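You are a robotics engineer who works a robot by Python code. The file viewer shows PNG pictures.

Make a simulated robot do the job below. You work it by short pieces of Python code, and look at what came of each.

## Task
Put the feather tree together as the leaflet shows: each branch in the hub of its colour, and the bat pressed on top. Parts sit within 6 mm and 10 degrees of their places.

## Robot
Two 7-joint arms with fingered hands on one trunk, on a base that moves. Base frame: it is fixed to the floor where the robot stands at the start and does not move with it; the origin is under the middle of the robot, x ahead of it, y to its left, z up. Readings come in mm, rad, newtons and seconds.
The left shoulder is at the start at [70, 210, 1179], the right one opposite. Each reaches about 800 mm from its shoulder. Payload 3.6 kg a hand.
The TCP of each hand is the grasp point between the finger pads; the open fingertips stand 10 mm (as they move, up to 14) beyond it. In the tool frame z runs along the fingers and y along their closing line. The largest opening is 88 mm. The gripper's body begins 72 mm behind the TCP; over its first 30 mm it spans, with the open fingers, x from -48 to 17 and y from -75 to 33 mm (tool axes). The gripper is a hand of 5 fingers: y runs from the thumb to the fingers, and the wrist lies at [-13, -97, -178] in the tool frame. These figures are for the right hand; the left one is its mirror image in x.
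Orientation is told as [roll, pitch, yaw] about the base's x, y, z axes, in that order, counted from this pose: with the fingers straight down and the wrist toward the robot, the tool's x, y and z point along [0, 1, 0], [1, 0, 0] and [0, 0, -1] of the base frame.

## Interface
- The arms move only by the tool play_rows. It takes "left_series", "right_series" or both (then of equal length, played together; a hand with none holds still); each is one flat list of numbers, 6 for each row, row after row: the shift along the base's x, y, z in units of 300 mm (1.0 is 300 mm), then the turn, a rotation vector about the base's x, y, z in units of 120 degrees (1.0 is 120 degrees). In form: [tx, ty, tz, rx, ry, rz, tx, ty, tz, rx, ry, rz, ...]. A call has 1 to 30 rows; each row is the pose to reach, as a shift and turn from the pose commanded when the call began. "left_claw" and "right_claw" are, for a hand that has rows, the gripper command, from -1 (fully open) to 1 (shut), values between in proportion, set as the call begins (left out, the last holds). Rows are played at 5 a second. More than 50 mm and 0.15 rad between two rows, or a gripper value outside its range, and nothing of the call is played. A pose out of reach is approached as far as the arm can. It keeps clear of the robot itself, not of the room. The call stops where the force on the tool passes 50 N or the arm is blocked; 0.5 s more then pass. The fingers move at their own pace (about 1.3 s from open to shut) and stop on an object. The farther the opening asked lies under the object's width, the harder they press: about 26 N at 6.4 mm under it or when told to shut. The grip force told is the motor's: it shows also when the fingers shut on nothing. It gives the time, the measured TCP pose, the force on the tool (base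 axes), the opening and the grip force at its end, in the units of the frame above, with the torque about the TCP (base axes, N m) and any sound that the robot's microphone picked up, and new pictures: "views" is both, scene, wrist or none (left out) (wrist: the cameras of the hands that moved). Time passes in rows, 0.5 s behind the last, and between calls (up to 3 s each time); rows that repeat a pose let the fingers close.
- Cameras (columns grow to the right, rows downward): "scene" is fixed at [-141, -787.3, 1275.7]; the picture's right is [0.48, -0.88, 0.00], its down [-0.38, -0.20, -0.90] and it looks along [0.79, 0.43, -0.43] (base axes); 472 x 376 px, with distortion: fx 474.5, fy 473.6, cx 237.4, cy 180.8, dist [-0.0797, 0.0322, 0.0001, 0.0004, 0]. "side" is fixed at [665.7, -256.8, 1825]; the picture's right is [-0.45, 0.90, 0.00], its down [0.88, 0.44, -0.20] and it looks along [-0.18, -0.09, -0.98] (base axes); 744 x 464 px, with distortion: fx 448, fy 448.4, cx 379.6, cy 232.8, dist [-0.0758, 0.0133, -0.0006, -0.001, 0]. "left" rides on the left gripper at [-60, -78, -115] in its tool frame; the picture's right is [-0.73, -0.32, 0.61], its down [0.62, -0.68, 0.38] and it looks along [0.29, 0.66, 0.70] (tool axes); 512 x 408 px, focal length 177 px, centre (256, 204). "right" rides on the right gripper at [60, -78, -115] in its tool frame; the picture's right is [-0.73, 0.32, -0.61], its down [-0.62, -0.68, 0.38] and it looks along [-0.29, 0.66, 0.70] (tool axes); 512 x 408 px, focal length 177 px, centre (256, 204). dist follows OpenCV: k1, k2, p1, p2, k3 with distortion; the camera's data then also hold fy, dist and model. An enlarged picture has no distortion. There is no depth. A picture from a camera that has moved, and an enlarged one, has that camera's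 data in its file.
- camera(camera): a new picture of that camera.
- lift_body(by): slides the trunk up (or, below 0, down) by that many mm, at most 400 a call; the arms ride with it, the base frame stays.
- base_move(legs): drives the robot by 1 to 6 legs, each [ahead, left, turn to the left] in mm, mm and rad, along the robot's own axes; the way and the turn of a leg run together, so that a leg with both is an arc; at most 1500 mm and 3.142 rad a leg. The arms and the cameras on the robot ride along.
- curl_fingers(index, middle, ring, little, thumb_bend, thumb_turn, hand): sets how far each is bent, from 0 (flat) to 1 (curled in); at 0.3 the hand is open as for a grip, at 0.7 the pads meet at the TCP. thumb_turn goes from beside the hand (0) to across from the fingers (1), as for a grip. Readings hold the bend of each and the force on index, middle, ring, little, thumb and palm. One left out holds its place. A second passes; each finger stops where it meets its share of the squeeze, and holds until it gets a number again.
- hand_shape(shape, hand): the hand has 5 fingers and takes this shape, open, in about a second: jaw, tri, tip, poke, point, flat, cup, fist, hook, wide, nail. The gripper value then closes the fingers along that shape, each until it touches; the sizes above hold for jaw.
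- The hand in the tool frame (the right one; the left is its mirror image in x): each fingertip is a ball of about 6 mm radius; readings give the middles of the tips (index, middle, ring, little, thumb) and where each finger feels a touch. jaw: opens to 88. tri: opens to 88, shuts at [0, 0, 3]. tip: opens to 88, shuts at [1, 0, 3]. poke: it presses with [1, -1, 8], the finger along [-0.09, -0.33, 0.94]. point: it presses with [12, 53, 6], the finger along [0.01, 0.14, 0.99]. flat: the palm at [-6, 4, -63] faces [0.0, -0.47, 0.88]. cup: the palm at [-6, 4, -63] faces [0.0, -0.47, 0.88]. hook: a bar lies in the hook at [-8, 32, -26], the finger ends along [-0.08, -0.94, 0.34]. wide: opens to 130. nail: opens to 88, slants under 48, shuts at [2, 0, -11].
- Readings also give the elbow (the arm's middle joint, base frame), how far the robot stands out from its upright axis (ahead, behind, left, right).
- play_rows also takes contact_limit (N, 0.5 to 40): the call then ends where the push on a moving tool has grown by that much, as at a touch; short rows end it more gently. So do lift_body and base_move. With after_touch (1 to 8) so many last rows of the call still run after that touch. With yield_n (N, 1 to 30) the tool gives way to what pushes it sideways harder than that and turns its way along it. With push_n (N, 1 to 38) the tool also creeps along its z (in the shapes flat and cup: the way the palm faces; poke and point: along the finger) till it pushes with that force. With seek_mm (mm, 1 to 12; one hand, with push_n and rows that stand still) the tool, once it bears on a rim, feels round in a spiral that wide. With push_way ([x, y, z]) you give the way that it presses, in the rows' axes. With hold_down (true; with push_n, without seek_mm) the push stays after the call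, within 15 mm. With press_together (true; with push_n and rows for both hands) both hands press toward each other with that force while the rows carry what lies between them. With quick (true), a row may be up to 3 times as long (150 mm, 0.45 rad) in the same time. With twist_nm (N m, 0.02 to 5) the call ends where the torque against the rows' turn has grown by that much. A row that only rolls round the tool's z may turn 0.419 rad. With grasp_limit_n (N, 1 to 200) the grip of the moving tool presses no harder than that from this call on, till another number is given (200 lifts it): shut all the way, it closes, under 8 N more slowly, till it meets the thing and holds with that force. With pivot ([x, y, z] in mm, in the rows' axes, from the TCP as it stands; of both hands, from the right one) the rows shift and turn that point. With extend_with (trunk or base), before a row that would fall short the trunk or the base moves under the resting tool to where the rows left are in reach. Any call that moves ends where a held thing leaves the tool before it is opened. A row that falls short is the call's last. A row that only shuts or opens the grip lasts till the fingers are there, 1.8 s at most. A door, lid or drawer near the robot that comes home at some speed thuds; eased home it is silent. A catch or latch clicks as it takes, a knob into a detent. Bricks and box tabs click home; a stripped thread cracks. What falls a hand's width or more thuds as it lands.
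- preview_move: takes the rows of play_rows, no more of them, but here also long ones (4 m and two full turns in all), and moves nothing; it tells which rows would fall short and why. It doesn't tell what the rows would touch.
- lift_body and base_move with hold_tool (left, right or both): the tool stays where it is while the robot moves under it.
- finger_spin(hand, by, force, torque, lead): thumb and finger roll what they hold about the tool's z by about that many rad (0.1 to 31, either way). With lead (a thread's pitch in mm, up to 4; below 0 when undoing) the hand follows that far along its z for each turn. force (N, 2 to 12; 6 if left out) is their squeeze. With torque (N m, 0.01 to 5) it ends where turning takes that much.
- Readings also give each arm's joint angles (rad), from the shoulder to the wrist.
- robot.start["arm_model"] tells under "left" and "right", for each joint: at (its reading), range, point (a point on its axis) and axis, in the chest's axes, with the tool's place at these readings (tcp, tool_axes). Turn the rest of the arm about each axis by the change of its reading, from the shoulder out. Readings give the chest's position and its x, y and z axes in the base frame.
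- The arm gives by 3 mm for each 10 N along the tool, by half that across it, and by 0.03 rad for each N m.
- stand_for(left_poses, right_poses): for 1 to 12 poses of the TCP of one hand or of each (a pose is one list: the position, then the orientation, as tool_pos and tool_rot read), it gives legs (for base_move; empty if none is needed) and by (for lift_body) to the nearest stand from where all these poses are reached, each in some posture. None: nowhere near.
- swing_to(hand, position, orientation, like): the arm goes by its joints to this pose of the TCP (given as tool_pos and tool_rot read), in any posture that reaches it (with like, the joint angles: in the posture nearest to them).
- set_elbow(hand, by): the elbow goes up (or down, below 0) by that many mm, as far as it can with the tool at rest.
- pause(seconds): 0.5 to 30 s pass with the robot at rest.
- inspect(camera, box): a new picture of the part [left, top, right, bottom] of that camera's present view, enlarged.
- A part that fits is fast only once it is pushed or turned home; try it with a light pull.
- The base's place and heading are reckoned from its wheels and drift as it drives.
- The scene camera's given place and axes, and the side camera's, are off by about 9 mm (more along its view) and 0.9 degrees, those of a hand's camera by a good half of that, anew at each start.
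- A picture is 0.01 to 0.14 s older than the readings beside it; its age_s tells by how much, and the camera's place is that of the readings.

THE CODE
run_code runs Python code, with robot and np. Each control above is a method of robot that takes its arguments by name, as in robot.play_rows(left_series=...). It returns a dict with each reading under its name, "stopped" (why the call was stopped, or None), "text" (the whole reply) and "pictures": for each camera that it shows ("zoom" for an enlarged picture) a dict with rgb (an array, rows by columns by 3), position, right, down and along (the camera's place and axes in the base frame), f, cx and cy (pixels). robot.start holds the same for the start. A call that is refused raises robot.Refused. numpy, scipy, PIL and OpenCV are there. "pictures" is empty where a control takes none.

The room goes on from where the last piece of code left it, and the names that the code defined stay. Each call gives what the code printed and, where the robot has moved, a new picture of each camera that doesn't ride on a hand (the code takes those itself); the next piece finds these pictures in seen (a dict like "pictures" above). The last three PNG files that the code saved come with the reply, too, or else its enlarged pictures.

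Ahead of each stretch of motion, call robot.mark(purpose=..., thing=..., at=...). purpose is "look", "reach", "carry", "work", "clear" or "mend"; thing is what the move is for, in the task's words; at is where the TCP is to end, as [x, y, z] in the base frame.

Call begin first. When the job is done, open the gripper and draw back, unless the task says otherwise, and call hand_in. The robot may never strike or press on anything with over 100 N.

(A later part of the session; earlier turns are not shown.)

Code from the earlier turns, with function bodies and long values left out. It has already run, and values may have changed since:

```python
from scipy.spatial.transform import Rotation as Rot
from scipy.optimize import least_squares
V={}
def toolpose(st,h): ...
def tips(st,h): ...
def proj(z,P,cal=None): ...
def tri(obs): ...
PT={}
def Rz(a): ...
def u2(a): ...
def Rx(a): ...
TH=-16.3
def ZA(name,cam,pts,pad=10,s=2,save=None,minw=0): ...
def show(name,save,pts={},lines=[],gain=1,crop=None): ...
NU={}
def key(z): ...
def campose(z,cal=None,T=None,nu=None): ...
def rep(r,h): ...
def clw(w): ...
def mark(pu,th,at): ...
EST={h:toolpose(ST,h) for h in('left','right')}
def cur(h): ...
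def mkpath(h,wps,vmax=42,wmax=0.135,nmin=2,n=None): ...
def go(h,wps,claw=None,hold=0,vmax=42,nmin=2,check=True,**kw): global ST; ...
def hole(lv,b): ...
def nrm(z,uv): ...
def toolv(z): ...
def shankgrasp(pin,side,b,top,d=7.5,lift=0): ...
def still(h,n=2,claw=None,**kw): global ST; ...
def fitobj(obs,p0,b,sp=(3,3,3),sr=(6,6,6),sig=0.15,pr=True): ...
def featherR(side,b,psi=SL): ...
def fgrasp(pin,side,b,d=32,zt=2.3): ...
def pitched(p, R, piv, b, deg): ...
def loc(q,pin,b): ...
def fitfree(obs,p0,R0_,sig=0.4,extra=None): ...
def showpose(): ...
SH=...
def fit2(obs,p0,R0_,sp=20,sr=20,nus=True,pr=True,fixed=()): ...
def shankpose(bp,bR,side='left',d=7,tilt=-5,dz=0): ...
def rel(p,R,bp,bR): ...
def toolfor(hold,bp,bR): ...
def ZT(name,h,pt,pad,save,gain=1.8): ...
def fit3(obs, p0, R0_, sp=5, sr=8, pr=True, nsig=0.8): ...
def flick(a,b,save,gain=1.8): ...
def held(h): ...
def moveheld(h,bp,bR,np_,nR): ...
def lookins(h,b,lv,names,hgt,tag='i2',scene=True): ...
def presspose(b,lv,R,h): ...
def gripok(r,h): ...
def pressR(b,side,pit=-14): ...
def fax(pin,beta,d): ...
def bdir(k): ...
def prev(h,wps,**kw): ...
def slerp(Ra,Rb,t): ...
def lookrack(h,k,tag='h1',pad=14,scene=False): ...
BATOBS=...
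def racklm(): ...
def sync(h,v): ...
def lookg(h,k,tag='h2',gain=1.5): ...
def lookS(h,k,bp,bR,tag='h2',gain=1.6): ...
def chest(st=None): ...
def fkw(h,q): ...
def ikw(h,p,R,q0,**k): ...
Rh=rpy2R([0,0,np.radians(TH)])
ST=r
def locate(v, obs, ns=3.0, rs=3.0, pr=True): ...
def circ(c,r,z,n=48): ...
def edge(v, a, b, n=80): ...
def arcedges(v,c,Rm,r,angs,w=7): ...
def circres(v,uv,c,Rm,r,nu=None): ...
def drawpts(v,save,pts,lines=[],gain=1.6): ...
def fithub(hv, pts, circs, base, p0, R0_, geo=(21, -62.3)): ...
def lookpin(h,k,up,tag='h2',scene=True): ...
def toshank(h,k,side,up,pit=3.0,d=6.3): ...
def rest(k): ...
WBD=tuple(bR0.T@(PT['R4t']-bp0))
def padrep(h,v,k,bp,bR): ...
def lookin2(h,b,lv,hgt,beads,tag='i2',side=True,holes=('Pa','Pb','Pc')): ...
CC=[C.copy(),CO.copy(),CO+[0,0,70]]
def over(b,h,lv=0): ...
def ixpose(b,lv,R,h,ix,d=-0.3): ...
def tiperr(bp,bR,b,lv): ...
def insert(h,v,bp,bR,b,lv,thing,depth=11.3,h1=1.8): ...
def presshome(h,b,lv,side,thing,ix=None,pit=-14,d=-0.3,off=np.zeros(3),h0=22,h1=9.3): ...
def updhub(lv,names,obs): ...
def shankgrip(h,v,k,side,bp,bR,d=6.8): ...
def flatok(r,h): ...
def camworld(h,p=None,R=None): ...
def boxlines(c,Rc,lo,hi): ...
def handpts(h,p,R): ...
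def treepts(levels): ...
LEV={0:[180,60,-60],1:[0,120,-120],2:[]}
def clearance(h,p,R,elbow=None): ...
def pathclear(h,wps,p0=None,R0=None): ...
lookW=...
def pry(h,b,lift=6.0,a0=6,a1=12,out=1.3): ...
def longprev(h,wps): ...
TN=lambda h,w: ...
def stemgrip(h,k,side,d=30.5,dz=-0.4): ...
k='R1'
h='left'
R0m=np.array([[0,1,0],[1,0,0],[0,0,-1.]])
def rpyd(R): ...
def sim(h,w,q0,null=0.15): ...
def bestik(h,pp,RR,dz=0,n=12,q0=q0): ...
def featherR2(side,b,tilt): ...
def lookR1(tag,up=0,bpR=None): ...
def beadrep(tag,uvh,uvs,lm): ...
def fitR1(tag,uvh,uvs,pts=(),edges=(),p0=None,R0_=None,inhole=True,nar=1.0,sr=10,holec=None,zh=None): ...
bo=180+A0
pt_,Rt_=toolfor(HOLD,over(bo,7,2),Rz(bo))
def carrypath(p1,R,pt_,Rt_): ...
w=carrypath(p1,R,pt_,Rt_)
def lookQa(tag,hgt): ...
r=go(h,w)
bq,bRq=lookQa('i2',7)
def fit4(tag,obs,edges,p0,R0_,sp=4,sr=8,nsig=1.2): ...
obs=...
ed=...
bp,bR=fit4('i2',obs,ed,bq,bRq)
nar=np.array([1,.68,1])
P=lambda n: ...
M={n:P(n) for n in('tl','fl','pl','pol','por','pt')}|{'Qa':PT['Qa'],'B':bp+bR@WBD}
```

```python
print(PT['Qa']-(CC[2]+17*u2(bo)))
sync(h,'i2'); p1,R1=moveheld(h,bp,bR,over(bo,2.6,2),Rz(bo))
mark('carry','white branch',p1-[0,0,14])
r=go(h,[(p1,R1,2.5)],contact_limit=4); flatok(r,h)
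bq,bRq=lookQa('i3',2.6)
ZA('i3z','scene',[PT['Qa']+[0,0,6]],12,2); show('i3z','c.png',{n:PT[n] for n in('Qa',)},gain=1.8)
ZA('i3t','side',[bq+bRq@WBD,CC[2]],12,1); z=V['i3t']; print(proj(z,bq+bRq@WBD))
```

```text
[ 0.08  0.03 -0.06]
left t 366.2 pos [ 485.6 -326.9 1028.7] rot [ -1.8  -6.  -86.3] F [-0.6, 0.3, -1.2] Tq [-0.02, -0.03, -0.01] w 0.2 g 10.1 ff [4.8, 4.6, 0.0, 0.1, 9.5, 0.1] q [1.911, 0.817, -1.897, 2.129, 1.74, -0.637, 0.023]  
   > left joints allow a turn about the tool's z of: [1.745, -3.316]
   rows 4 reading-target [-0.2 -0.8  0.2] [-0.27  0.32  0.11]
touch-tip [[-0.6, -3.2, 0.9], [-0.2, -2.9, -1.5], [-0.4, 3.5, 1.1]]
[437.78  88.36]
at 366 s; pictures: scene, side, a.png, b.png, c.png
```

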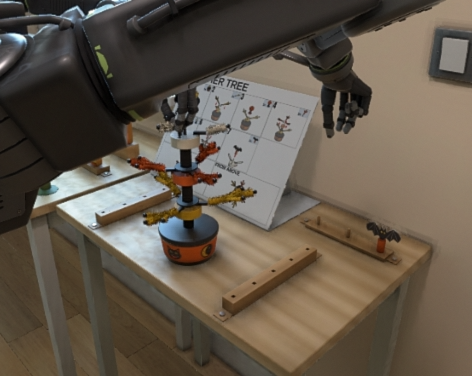

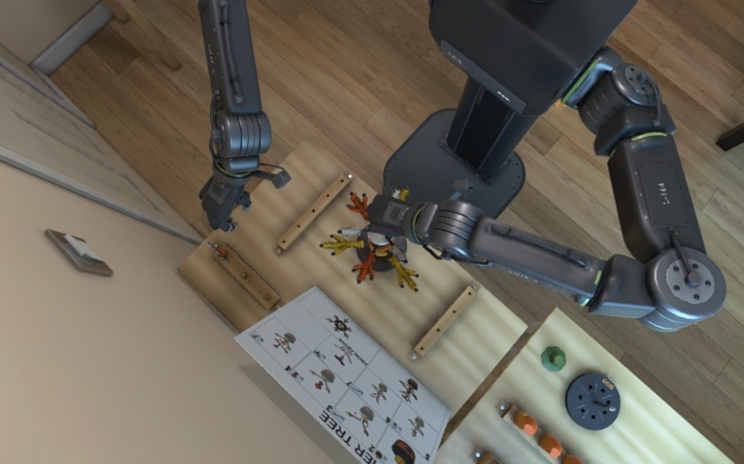

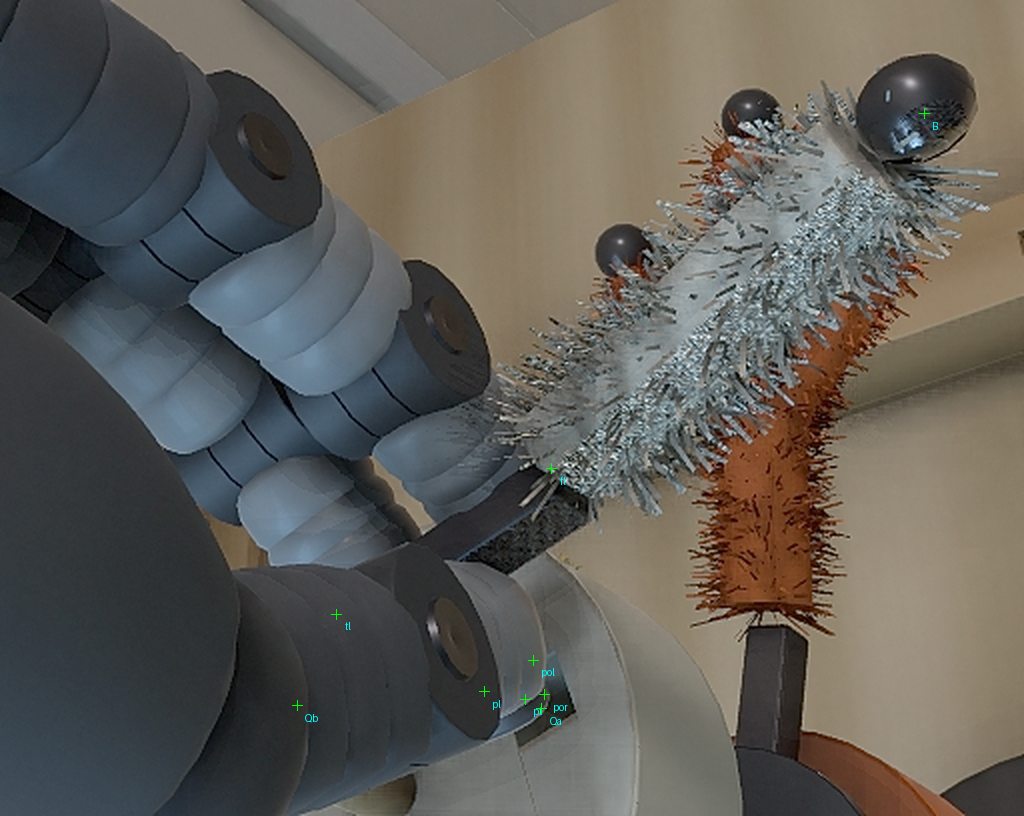

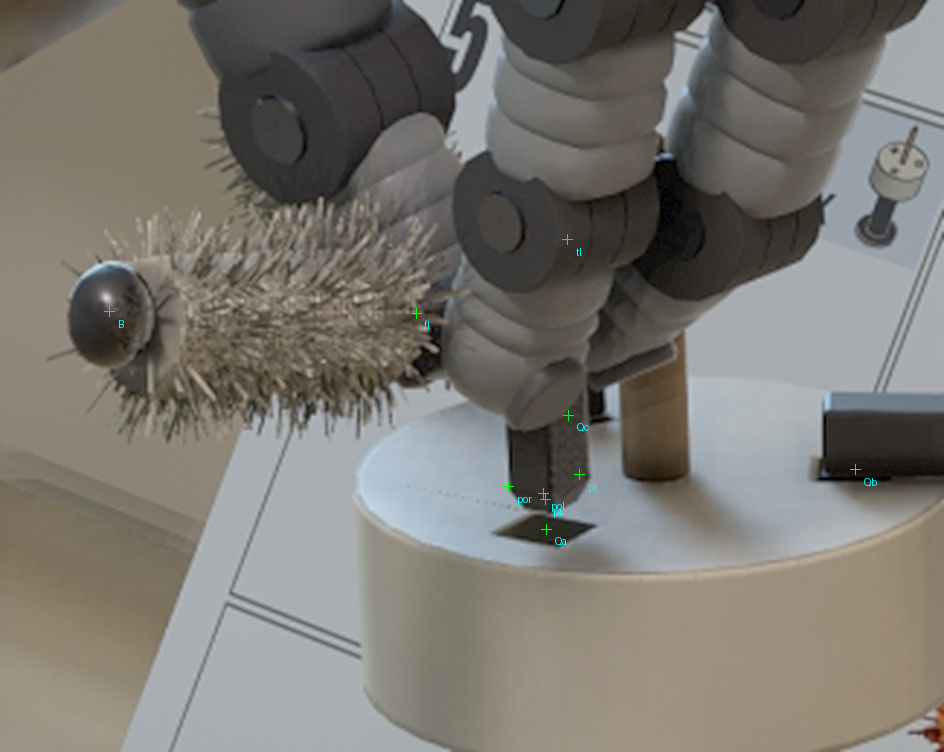

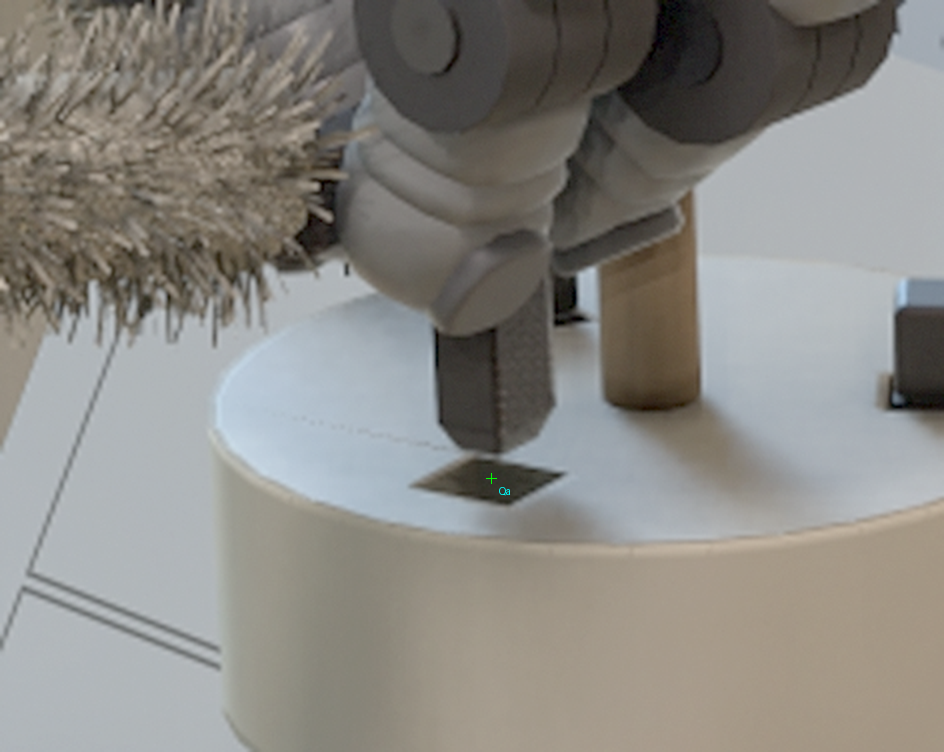

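```python
obs=[('i3','Qa',(537,700)),('i3',WBD,(916,108),0.35),('i3s',WBD,(111,314),0.35),('i3z','por',(439,420),0.3),('i3z','pol',(499,429),0.3),('i3z','pl',(555,406),0.3),('i3z','col',(498,453),0.3),('i3z','cor',(460,448),0.4),('i3z','cl',(538,436),0.4)]
ed=[('i3','tl','fl',(420,540),0.35),('i3','tl','fl',(530,467),0.35),('i3','bjr','bfr',(510,574),0.35),('i3','bjr','bfr',(585,523),0.35),('i3z','jor','por',(435,335),0.25),('i3z','jol','pol',(495,330),0.25),('i3z','jl','pl',(549,290),0.3)]
bp,bR=fit4('i3',obs,ed,bq,bRq); e=tiperr(bp,bR,bo,2); print('tiperr',e)
if np.abs(e[:2]).max()<1.3:
    r=insert(h,'i3',bp,bR,bo,2,'white branch',depth=11.5,h1=1.8)
    ZA('i4z','scene',[PT['Qa']+[0,0,6]],14,2); show('i4z','c.png',{n:PT[n] for n in('Qa',)},gain=1.8)
```

```text
origin [ 492.22 -327.01 1026.75] tip [ 492.21 -327.04 1006.95] ypr [-179.31   -0.03    0.08] narrow 0.74 nu [ 0.4  0.6 -0.4 -0.3  0.2  0. ] sd [0.38 0.37 0.19 1.4  0.29 0.74] 
 res [-0.   0.1  0.  -0.1  0.  -0.1  0.3  0.1  0.   0.5 -0.4 -0.3  0.3  0.2 -0.1 -0.3 -0.2 -0.2 -0.2 -0.3  0.1  0.5 -0.4  0.1  0.2]
tiperr [-0.15  0.52  2.37]
left t 368.5 pos [ 486.5 -326.4 1016.5] rot [ -1.3  -5.7 -85.9] F [-0.5, -0.4, 2.8] Tq [0.04, 0.02, -0.02] w 0.2 g 10.2 ff [5.2, 4.7, 0.0, 0.0, 13.1, 0.0] q [1.89, 0.81, -1.92, 2.135, 1.677, -0.614, 0.061]  
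   > left joints allow a turn about the tool's z of: [1.745, -3.316]
   rows 7 reading-target [ 0.7 -0.3  2.1] [-0.08 -0.15 -0.01]
touch-tip z [0.4, -1.1, 2.4]
at 369 s; pictures: scene, side, c.png
```

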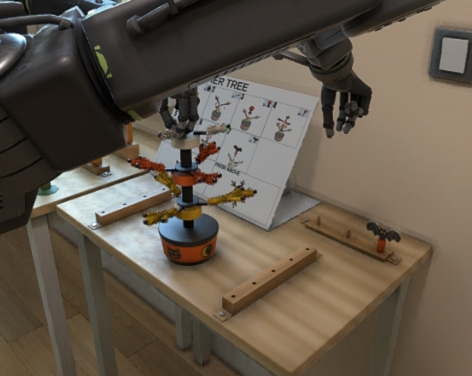

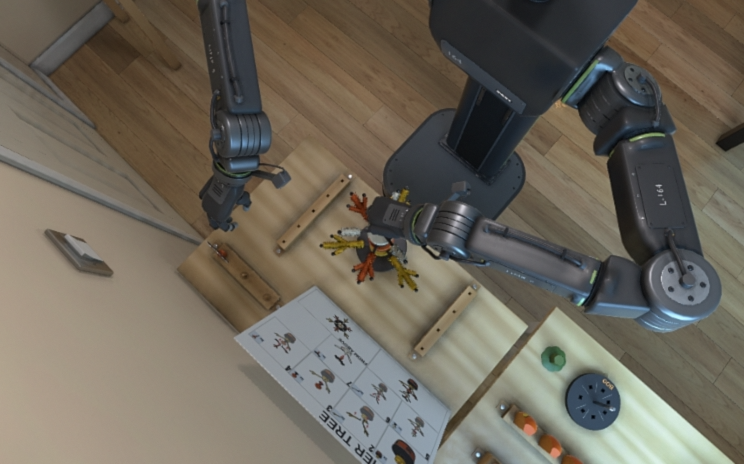

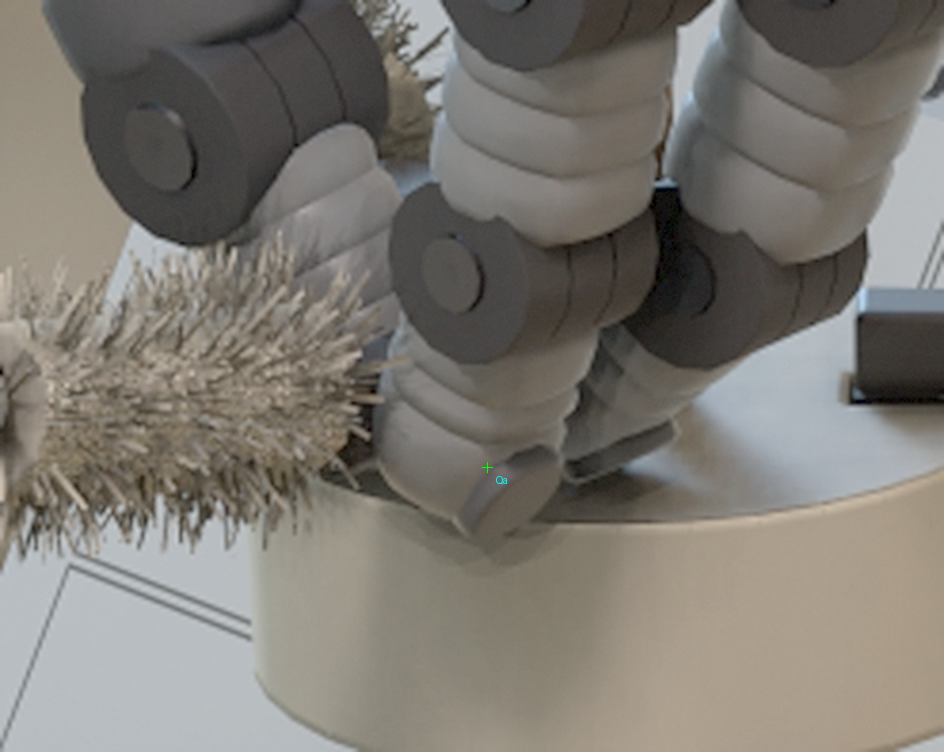

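```python
p,R=toolpose(ST,h); off=toolv(V['i3'])[0]-np.array([485.6,-326.9,1028.7]); print(off); EST[h]=(p+off*0.5,cur(h)[1])
r=presshome(h,bo,2,'right','white branch',ix=np.array([7,2.0,3.0]),pit=-10,d=1.3,h0=21.5,h1=9)
t=tips(ST,h); print(r.get('left_touch'),loc(t[1],CC[2]+17*u2(bo),bo))
ZA('p1s','scene',[PT['Qa']+[0,0,4]],16,2); show('p1s','b.png',{n:PT[n] for n in('Qa','Qb','Qc')},gain=1.6)
```

```text
[ 0.33  0.41 -0.46]
left t 370.9 pos [ 481.9 -326.3 1030.2] rot [-10.   -4.2 -88. ] F [0.2, 0.5, 0.1] Tq [0.04, 0.01, 0.01] w 11.9 g 0.1 ff [0.0, 0.0, 0.0, 0.1, 0.1, 0.1] q [1.833, 0.806, -1.815, 2.03, 1.981, -0.745, -0.155]  
   > left joints allow a turn about the tool's z of: [1.222, -2.967]
   rows 5 reading-target [-2.4 -1.8 -1.9] [-0.3  -0.06  0.1 ]
left t 373.1 pos [ 482.8 -324.7 1021.4] rot [ -9.9  -4.1 -87.9] F [0.4, 0.2, 0.3] Tq [0.03, -0.05, 0.0] w 0.0 g 8.2 ff [0.0, 0.0, 0.0, 0.0, 0.1, 0.1] q [1.848, 0.801, -1.852, 2.028, 1.993, -0.721, -0.169] STOP stopped in row 7 (left hand): the force on the tool changed by as much as was asked; the commanded pose now lies on the row's line, as far along as the tool got
   > left joints allow a turn about the tool's z of: [1.222, -2.967]
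   > stopped in row 7 (left hand): the force on the tool changed by as much as was asked; the commanded pose now lies on the row's line, as far along as the tool got
   rows 7 reading-target [-1.5 -0.2  3.8] [-0.12 -0.12  0.16]
None [ 3.18  1.08 12.95]
at 374 s; pictures: scene, side, b.png
```

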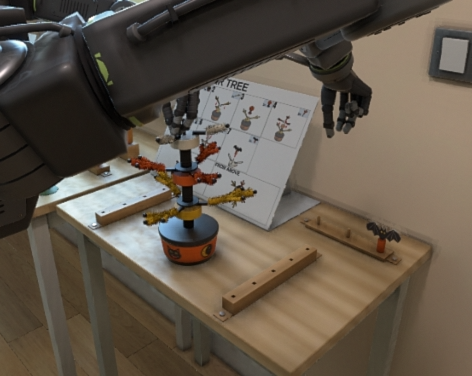

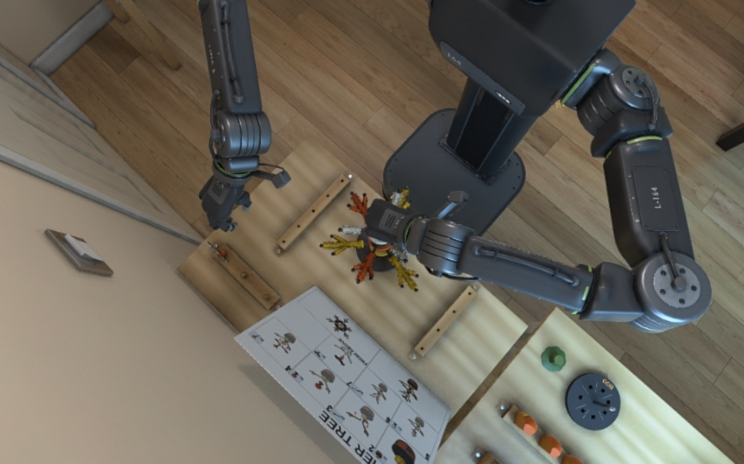

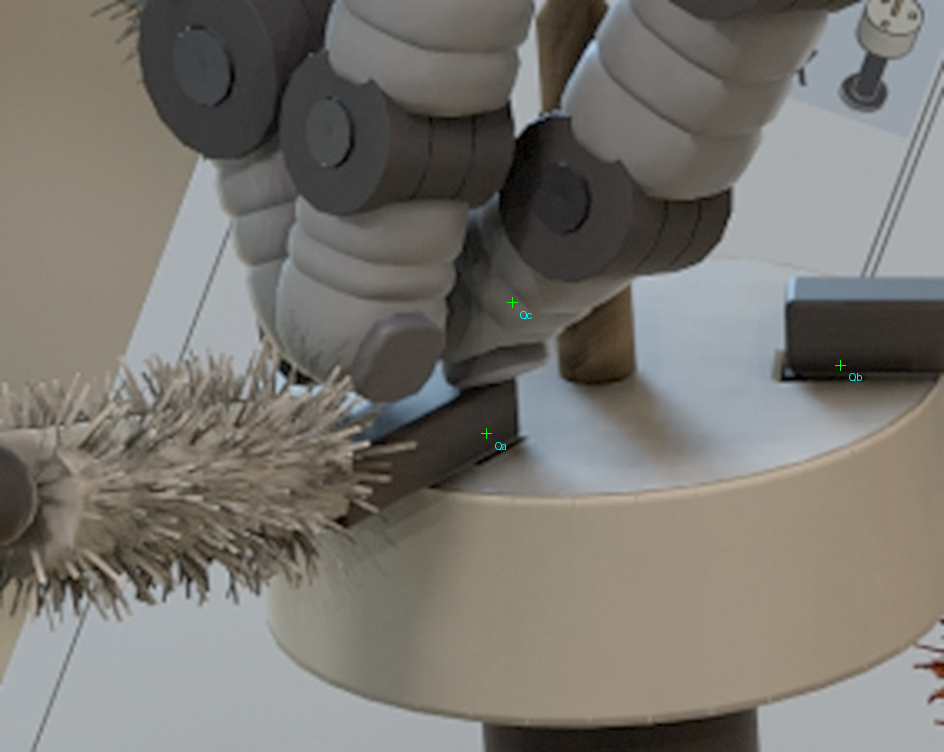

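```python
LEV[2]=[-60,60,180]
BP=[np.array([685,-657,z])+s*42*u2(TH+90) for z in(765,832) for s in(-1,1)]
ZA('bS','scene',BP,4,2); show('bS','a.png',gain=1.6)
ZA('bT','side',BP,6,2); show('bT','b.png',gain=1.6)
ZA('bR','right',BP,8,2); show('bR','c.png',gain=1.6)
print(BATOBS)
```

```text
{'e1': [('batL', (722, 390))], 'e2': [('batL', (745, 374))], 'ear1': [('batL', (693, 346))], 'ear2': [('batL', (728, 321))], 'j1': [('batL', (629, 379))], 'j2': [('batL', (789, 271))]}
at 375 s; pictures: a.png, b.png, c.png
```

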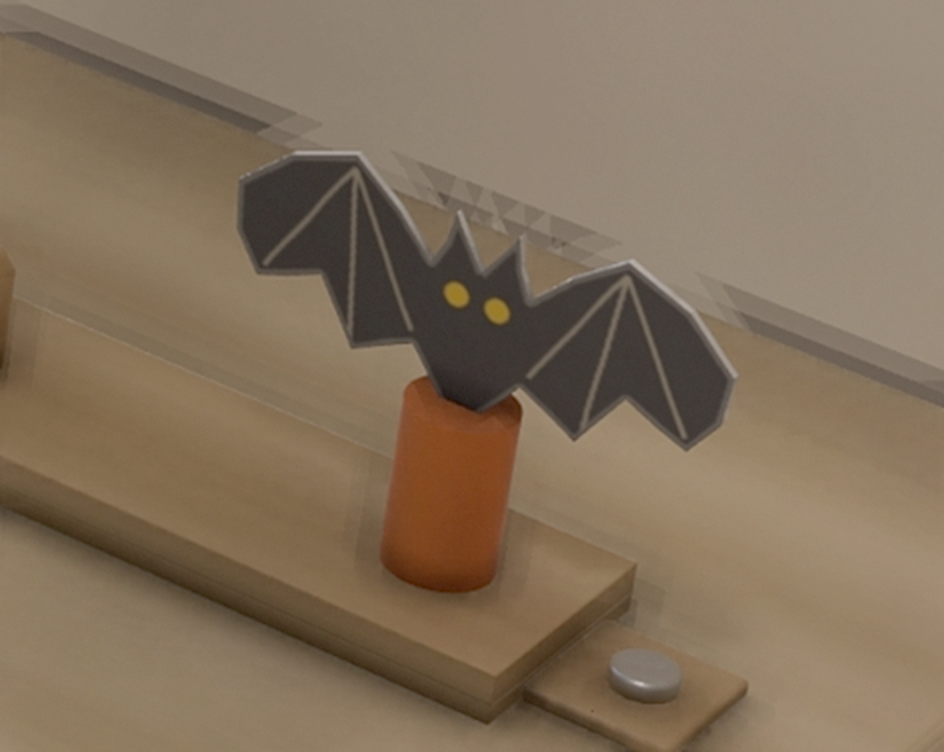

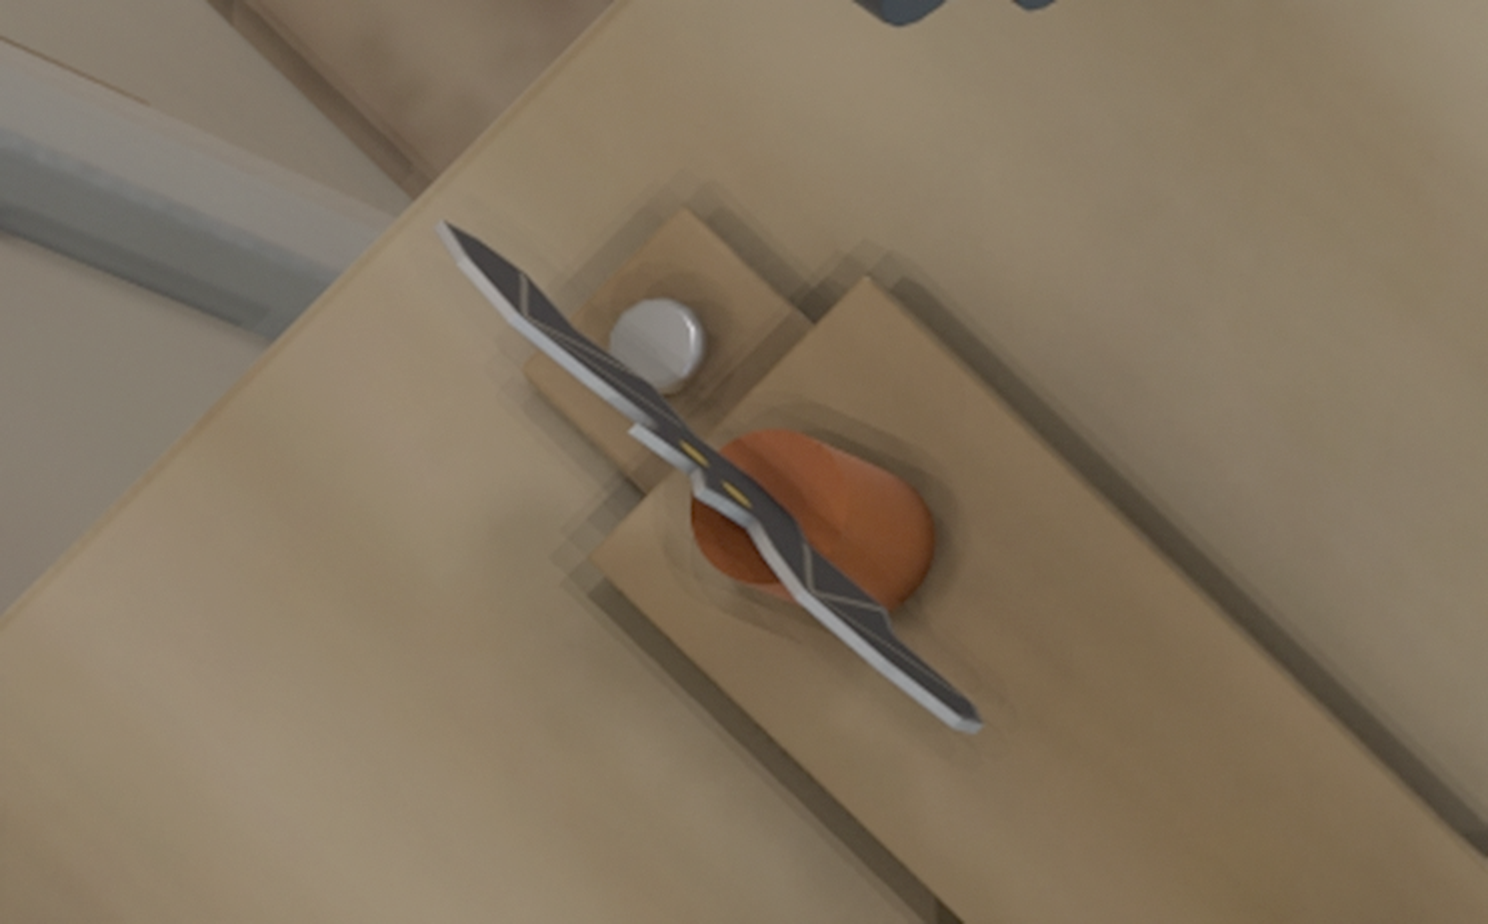

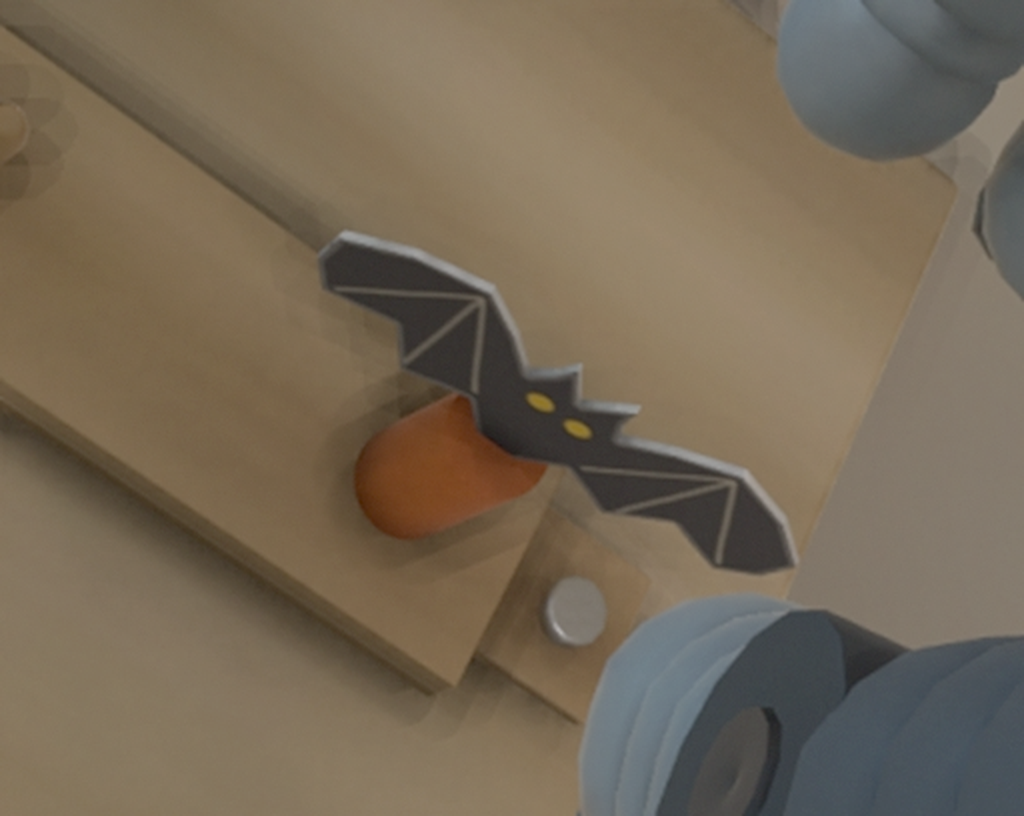

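```python
OB={'e1':[('bS',(456,295)),('bT',(736,493)),('h1f',(547,200))],'e2':[('bS',(497,311)),('bT',(693,453)),('h1f',(568,185))],
'j1':[('bS',(356,171)),('bT',(812,590)),('h1f',(465,193))],'j2':[('bS',(627,278)),('bT',(524,316)),('h1f',(603,94))],
'ear1':[('bS',(459,212)),('bT',(697,487)),('h1f',(517,157))],'ear2':[('bS',(521,237)),('bT',(634,430)),('h1f',(550,135))],
'scr':[('bS',(646,671)),('bT',(656,346)),('h1f',(740,281))]}
BT={}
for n,o in OB.items():
    BT[n]=tri(o[:2]); print(n,BT[n],tri(o)-BT[n],[np.round(np.array(proj(V[v],BT[n]))-uv,1).tolist() for v,uv in o])
print(PT['bHr'])
ob={'e1':(540,402),'e2':(577,429),'ear1':(579,368),'ear2':(638,409),'j1':(483,299),'j2':(733,483),'scr':(574,611)}
locate('bR',[(BT[n],uv) for n,uv in ob.items()],ns=2,rs=3)
for n,(a,c) in {'w1':((265,263),(336,290)),'w2':((685,437),(719,562)),'m1':((350,338),(405,362)),'m2':((581,430),(614,511)),'i1':((411,331),(475,392)),'i2':((529,377),(583,469))}.items():
    BT[n]=tri([('bS',a),('bR',c)]); print(n,BT[n])
d=BT['j1']-BT['j2']; print('wing dir',np.degrees(np.arctan2(d[1],d[0]))-90, d)
```

```text
e1 [ 686.79 -654.17  809.93] [0.04 0.18 0.28] [[0.0, -0.0], [0.1, 0.0], [2.6, 0.9]]
e2 [ 685.23 -660.08  809.95] [0.   0.1  0.28] [[-0.2, 0.0], [-0.2, -0.0], [1.8, 1.4]]
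j1 [ 691.43 -637.59  822.52] [0.01 0.06 0.1 ] [[-0.3, 0.1], [-0.4, -0.0], [0.9, 0.4]]
j2 [ 680.45 -676.78  822.63] [0.02 0.06 0.09] [[0.3, -0.1], [0.4, 0.1], [0.9, 0.3]]
ear1 [ 687.57 -652.81  822.37] [0.09 0.16 0.01] [[0.9, -0.2], [1.3, 0.2], [1.7, -1.0]]
ear2 [ 685.5  -661.58  821.98] [-0.03 -0.04  0.02] [[-0.2, 0.1], [-0.3, -0.0], [-0.4, 0.4]]
scr [ 678.52 -688.03  764.29] [-0.1   0.01  0.56] [[-1.3, 0.3], [-1.8, -0.3], [1.2, 3.7]]
[ 678.12 -687.95  764.4 ]
nu [-0.7  0.8  1.   2.2 -0.1 -1.1] res [-0.2  0.4  0.1 -0.1  1.4  0.9 -1.  -0.5 -0.9  0.5  0.3 -0.3  0.1 -0.8] tool [ 604.48 -569.76 1025.95]
w1 [ 694.35 -626.66  803.03]
w2 [ 677.57 -687.99  802.61]
m1 [ 691.02 -640.44  796.74]
m2 [ 681.46 -674.09  797.24]
i1 [ 688.49 -648.78  801.68]
i2 [ 683.54 -665.94  802.1 ]
wing dir -15.650858982896949 [10.98 39.19 -0.12]
at 375 s; pictures: none, as the robot has not moved
```

```python
I3=np.eye(3)
top={'bS':[(405,392),(413,380),(425,376),(522,412),(517,398)],'bT':[(692,510),(702,550),(730,577),(760,584),(730,440),(775,429),(810,437)]}
bot={'bS':[(381,556),(392,576),(420,588),(450,591),(480,586),(495,572)],'bT':[(934,540),(925,503),(925,580),(900,606)],'bR':[(355,480),(368,518),(400,538),(362,452)]}
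def f(x):
    return np.concatenate([circres(v,uv,np.r_[x[:2],x[2]],I3,x[4],NU) for v,uv in top.items()]+[circres(v,uv,np.r_[x[:2],x[3]],I3,x[4],NU) for v,uv in bot.items()])
s=least_squares(f,[686.7,-657.3,793,767,7.5],diff_step=1e-4,x_scale=1); print(s.x,s.fun.round(2))
BC=np.r_[s.x[:2],s.x[3]]; BH=s.x[2]-s.x[3]; BRAD=s.x[4]; BY=-15.7
BM={n:Rz(BY).T@(P-BC) for n,P in BT.items() if n!='scr'}; print({n:v.round(1) for n,v in BM.items()})
show('bS','a.png',lines=[circ(BC,BRAD,s.x[2]),circ(BC,BRAD,s.x[3])],gain=1.6)
show('bT','b.png',lines=[circ(BC,BRAD,s.x[2]),circ(BC,BRAD,s.x[3])],gain=1.6,crop=(500,200,1100,800))
```

```text
[ 687.01 -657.25  793.35  767.48    7.89] [-0.17  0.03 -0.09  0.08  0.18 -0.21 -0.11  0.08  0.06  0.14  0.01  0.14 -0.24  0.32  0.14 -0.14 -0.19 -0.    0.08  0.08  0.36  0.29 -0.23 -0.14
 -0.1  -0.31]
{'e1': array([-1. ,  2.9, 42.5]), 'e2': array([-1. , -3.2, 42.5]), 'j1': array([-1.1, 20.1, 55. ]), 'j2': array([ -1. , -20.6,  55.2]), 'ear1': array([-0.7,  4.4, 54.9]), 'ear2': array([-0.3, -4.6, 54.5]), 'w1': array([-1.2, 31.4, 35.6]), 'w2': array([ -0.8, -32.2,  35.1]), 'm1': array([-0.7, 17.3, 29.3]), 'm2': array([ -0.8, -17.7,  29.8]), 'i1': array([-0.9,  8.6, 34.2]), 'i2': array([-1. , -9.3, 34.6])}
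at 375 s; pictures: a.png, b.png
```

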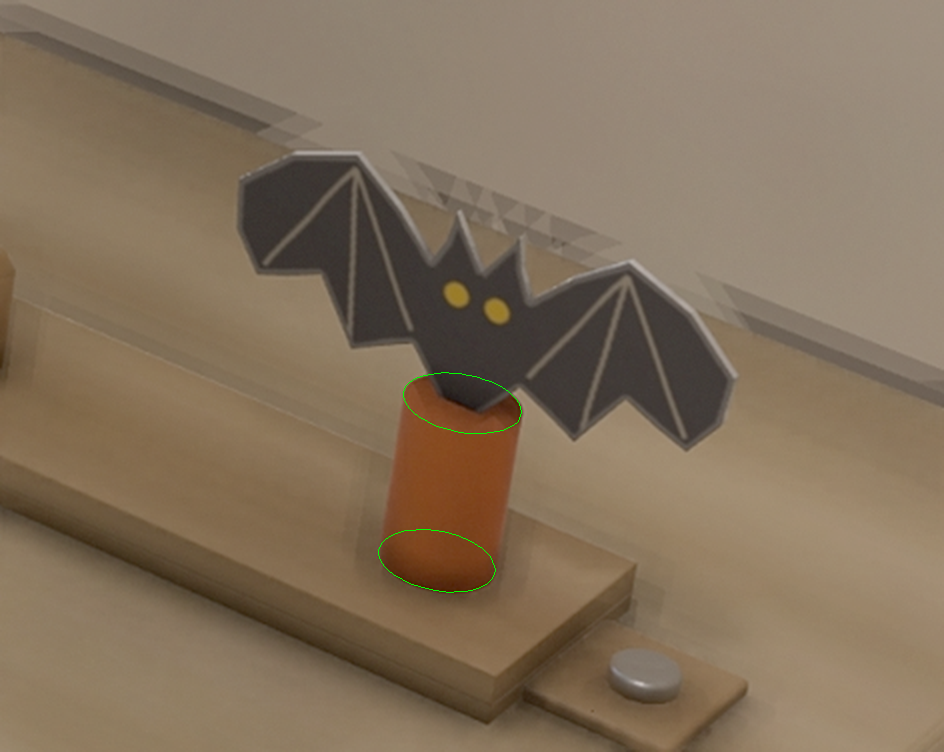

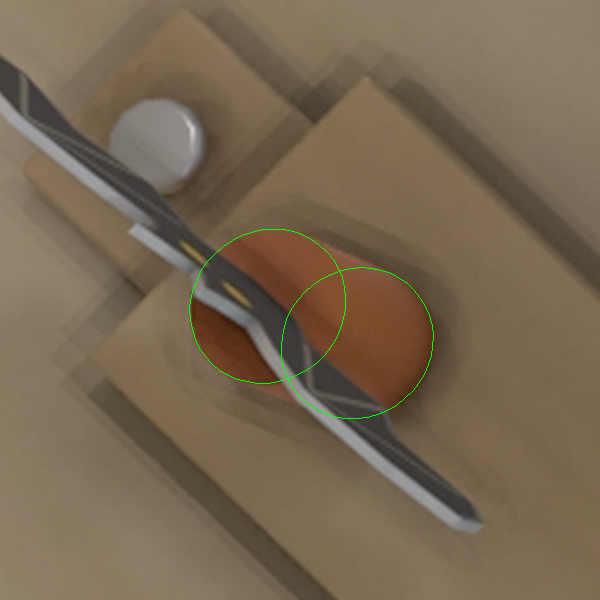

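```python
Rb0=Rz(BY-TH)@Rh@Rx(-6); print(rpyd(Rb0))
GZ=39.5
pgB=BC+[0,0,GZ]-Rb0@[0,0,2.6]; phB=pgB+[0,0,30]
pl,Rl=toolpose(ST,'left'); EST['left']=(pl,cur('left')[1]); Rl=cur('left')[1]
Rl2=Rz(-88)@R0m
wl=[(pl+[-1,0,14],Rl,12),(pl+[-4,12,40],slerp(Rl,Rl2,0.2),25),(np.array([478,-220,1062.]),slerp(Rl,Rl2,0.7),40),(np.array([480,-120,1045.]),Rl2,40)]
print(pathclear('left',wl))
sync('right','bR'); pr_,Rr=cur('right'); print(pr_,ST['right_tool_pos'])
wr=[(np.array([660,-630,930.]),slerp(Rr,Rb0,0.7),35),(phB+[0,0,18],Rb0,25),(phB,Rb0,12)]
n=max(len(mkpath('left',wl)),len(mkpath('right',wr))); Yl=mkpath('left',wl,n=n); Yr=mkpath('right',wr,n=n); print(len(Yl),len(Yr))
a=dict(left_series=[float(v) for v in Yl.ravel()],right_series=[float(v) for v in Yr.ravel()])
print(robot.preview_move(**a)['text'][:600])
longprev('right',[(phB,Rb0),(pgB,Rb0),(pgB+[0,0,40],Rb0),(np.array([620,-540,1060.]),Rb0),(CC[2]+[0,0,85],Rz(17)@Rb0),(CC[2]+[0,0,42],Rz(17)@Rb0)])
```

```text
[  0.   -6.  -15.8]
(np.float64(13.1), 'finger', 'peg', [482.0, -325.0, 1027.0])
[ 604.48 -569.76 1025.95] [604.0, -568.7, 1028.6]
10 10
every row is in reach
left fingertips at the last pose, as now bent (base frame): [[473.0, -123.0, 1042.0], [490.0, -121.0, 1043.0], [501.0, -115.0, 1096.0], [510.0, -113.0, 1101.0], [480.0, -119.0, 1043.0]]
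right fingertips at the last pose, as now bent (base frame): [[706.0, -653.0, 841.0], [702.0, -667.0, 841.0], [670.0, -673.0, 888.0], [666.0, -682.0, 893.0], [669.0, -650.0, 838.0]]
every row is in reach
at 375 s; pictures: scene, side
```

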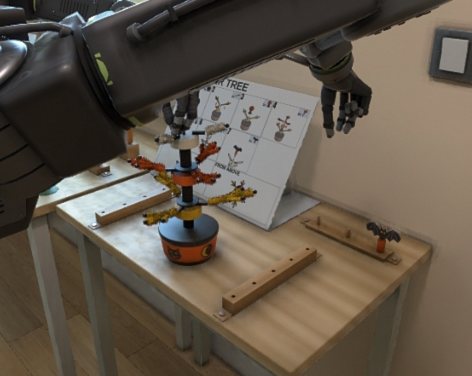

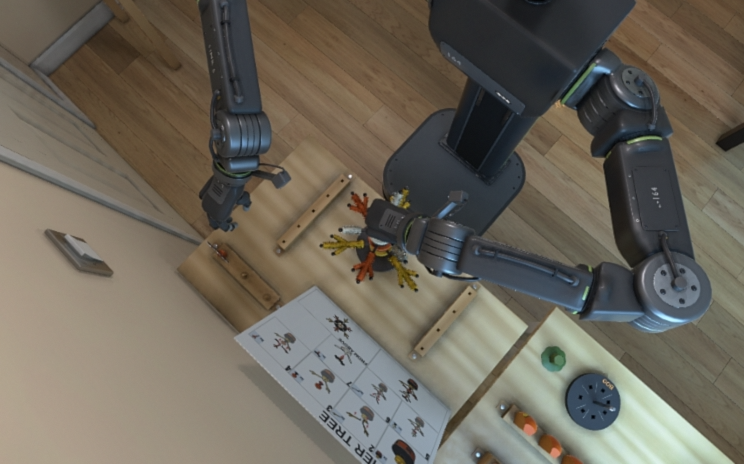

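```python
mark('reach','bat',pgB)
r=robot.play_rows(**a,left_claw=float(clw(30))); ST=r; rep(r,'left'); rep(r,'right'); print(r['right_elbow'])
EST['left']=(wl[-1][0],wl[-1][1]); EST['right']=(phB,Rb0); h='right'
def batpts(p,R): return {n:p+R@v for n,v in BM.items()}
def batlines(p,R): 
    a_=np.radians(np.linspace(0,360,49)); return [[p+R@np.array([BRAD*np.cos(t),BRAD*np.sin(t),z]) for t in a_] for z in(0,BH)]
t=tips(ST,h); M=batpts(BC,Rz(BY))
ZA('b1',h,list(M.values())+[BC,t[0],t[1],t[4]],10,2); show('b1','a.png',M,batlines(BC,Rz(BY)),gain=1.6)
lookW()
```

```text
left t 377.1 pos [ 481.5 -118.9 1043.1] rot [ -0.4  -0.2 -87.9] F [-0.4, -0.5, -0.2] Tq [-0.01, 0.01, 0.03] w 28.6 g 0.1 ff [0.0, 0.0, 0.1, 0.1, 0.0, 0.0] q [1.923, 1.485, -1.759, 2.257, 2.025, -1.11, -0.548]  
   > left joints allow a turn about the tool's z of: [1.222, -0.698]
   > right joints allow a turn about the tool's z of: [1.047, -0.175]
right t 377.1 pos [ 687.5 -656.4  842.2] rot [  0.2  -6.  -15.7] F [0.4, -0.5, -0.6] Tq [-0.01, 0.01, -0.02] w 23.3 g 0.1 ff [0.0, 0.0, 0.0, 0.0, 0.0, 0.0] q [1.529, 0.49, -2.135, 1.037, 1.105, -0.48, 1.065]  
   > left joints allow a turn about the tool's z of: [1.222, -0.698]
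   > right joints allow a turn about the tool's z of: [1.047, -0.175]
[309.4, -660.1, 1145.2]
at 377 s; pictures: scene, side, a.png, b.png, c.png
```

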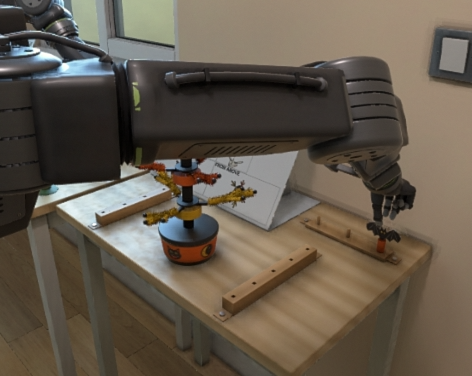

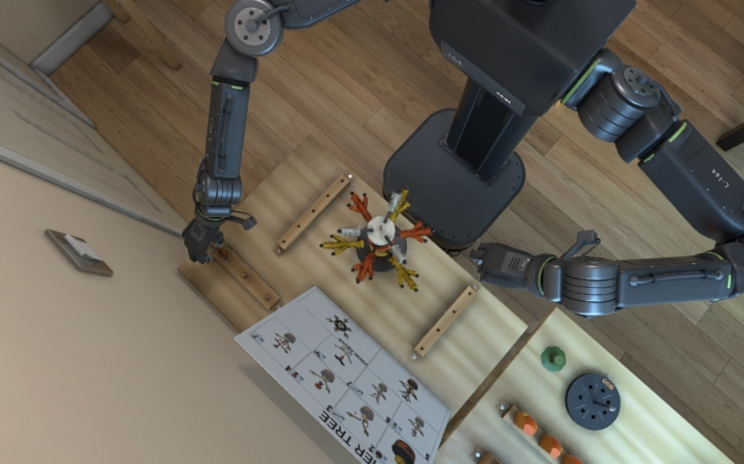

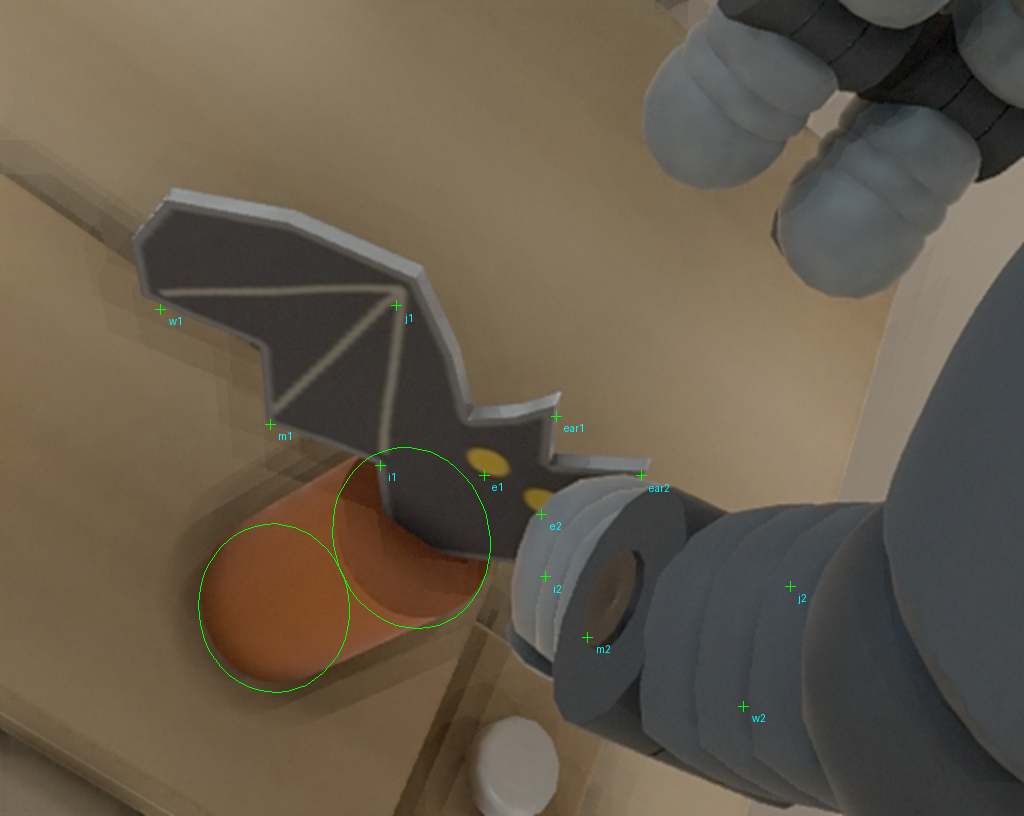

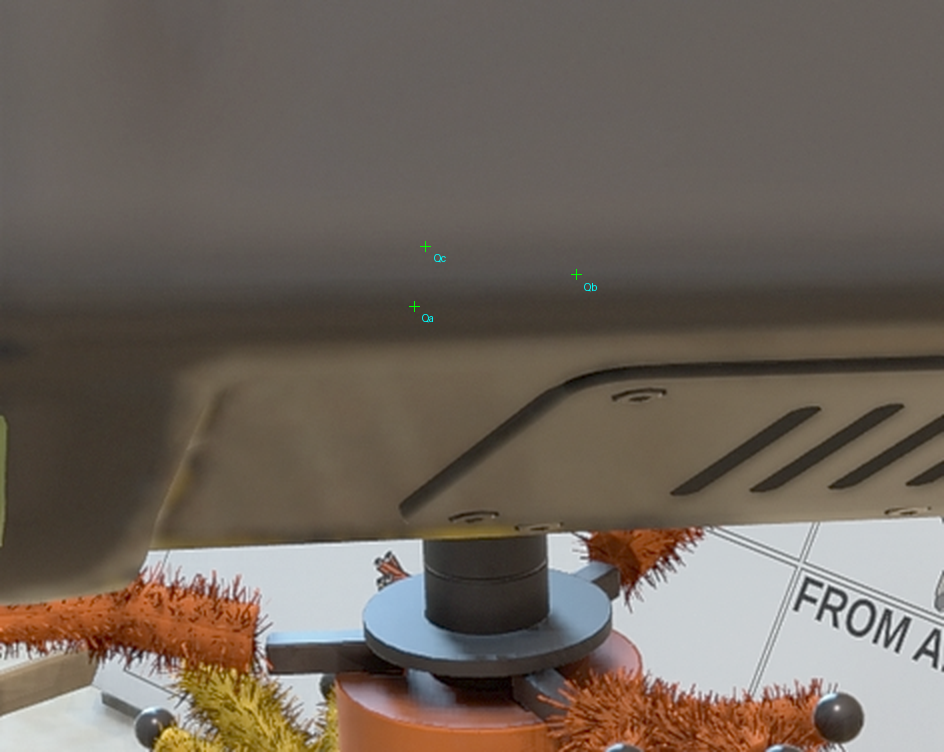

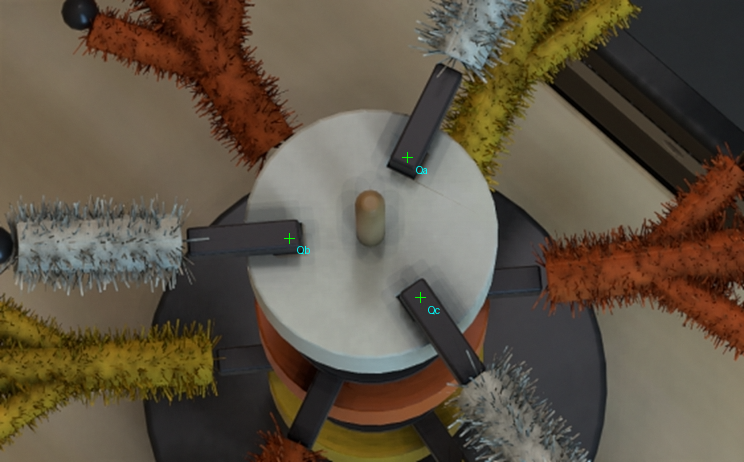

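```python
locate('b1',[(BT[n],uv) for n,uv in {'e1':(488,462),'j1':(403,289),'w1':(160,293),'m1':(276,413),'i1':(384,452),'ear1':(557,398)}.items()]+[(BT['scr'],(517,765))],ns=1.5,rs=2)
print(toolv(V['b1'])[0]-phB)
ZA('pL','left',[CC[2]+[0,0,60],CC[2]-[0,0,20],CC[2]+[35,0,0],CC[2]-[35,0,0]],4,2)
show('pL','a.png',{'top':CC[2]+[0,0,29],'c':CC[2]},[circ(CC[2],26,CC[2][2])],gain=1.5)
ZA('pT','side',[CC[2]+[0,0,29],CC[2]],9,2); show('pT','b.png',{'top':CC[2]+[0,0,29],'c':CC[2]},[circ(CC[2],26,CC[2][2])],gain=1.3)
```

```text
nu [-0.4  1.4  0.6  0.3 -0.2  0.5] res [-0.  -0.2 -1.   0.3  1.3  0.5 -1.3 -1.1 -0.2 -0.3  1.3  1.1 -0.1 -0.2] tool [ 687.33 -656.21  839.46]
[ 0.57  0.96 -0.11]
at 377 s; pictures: a.png, b.png
```

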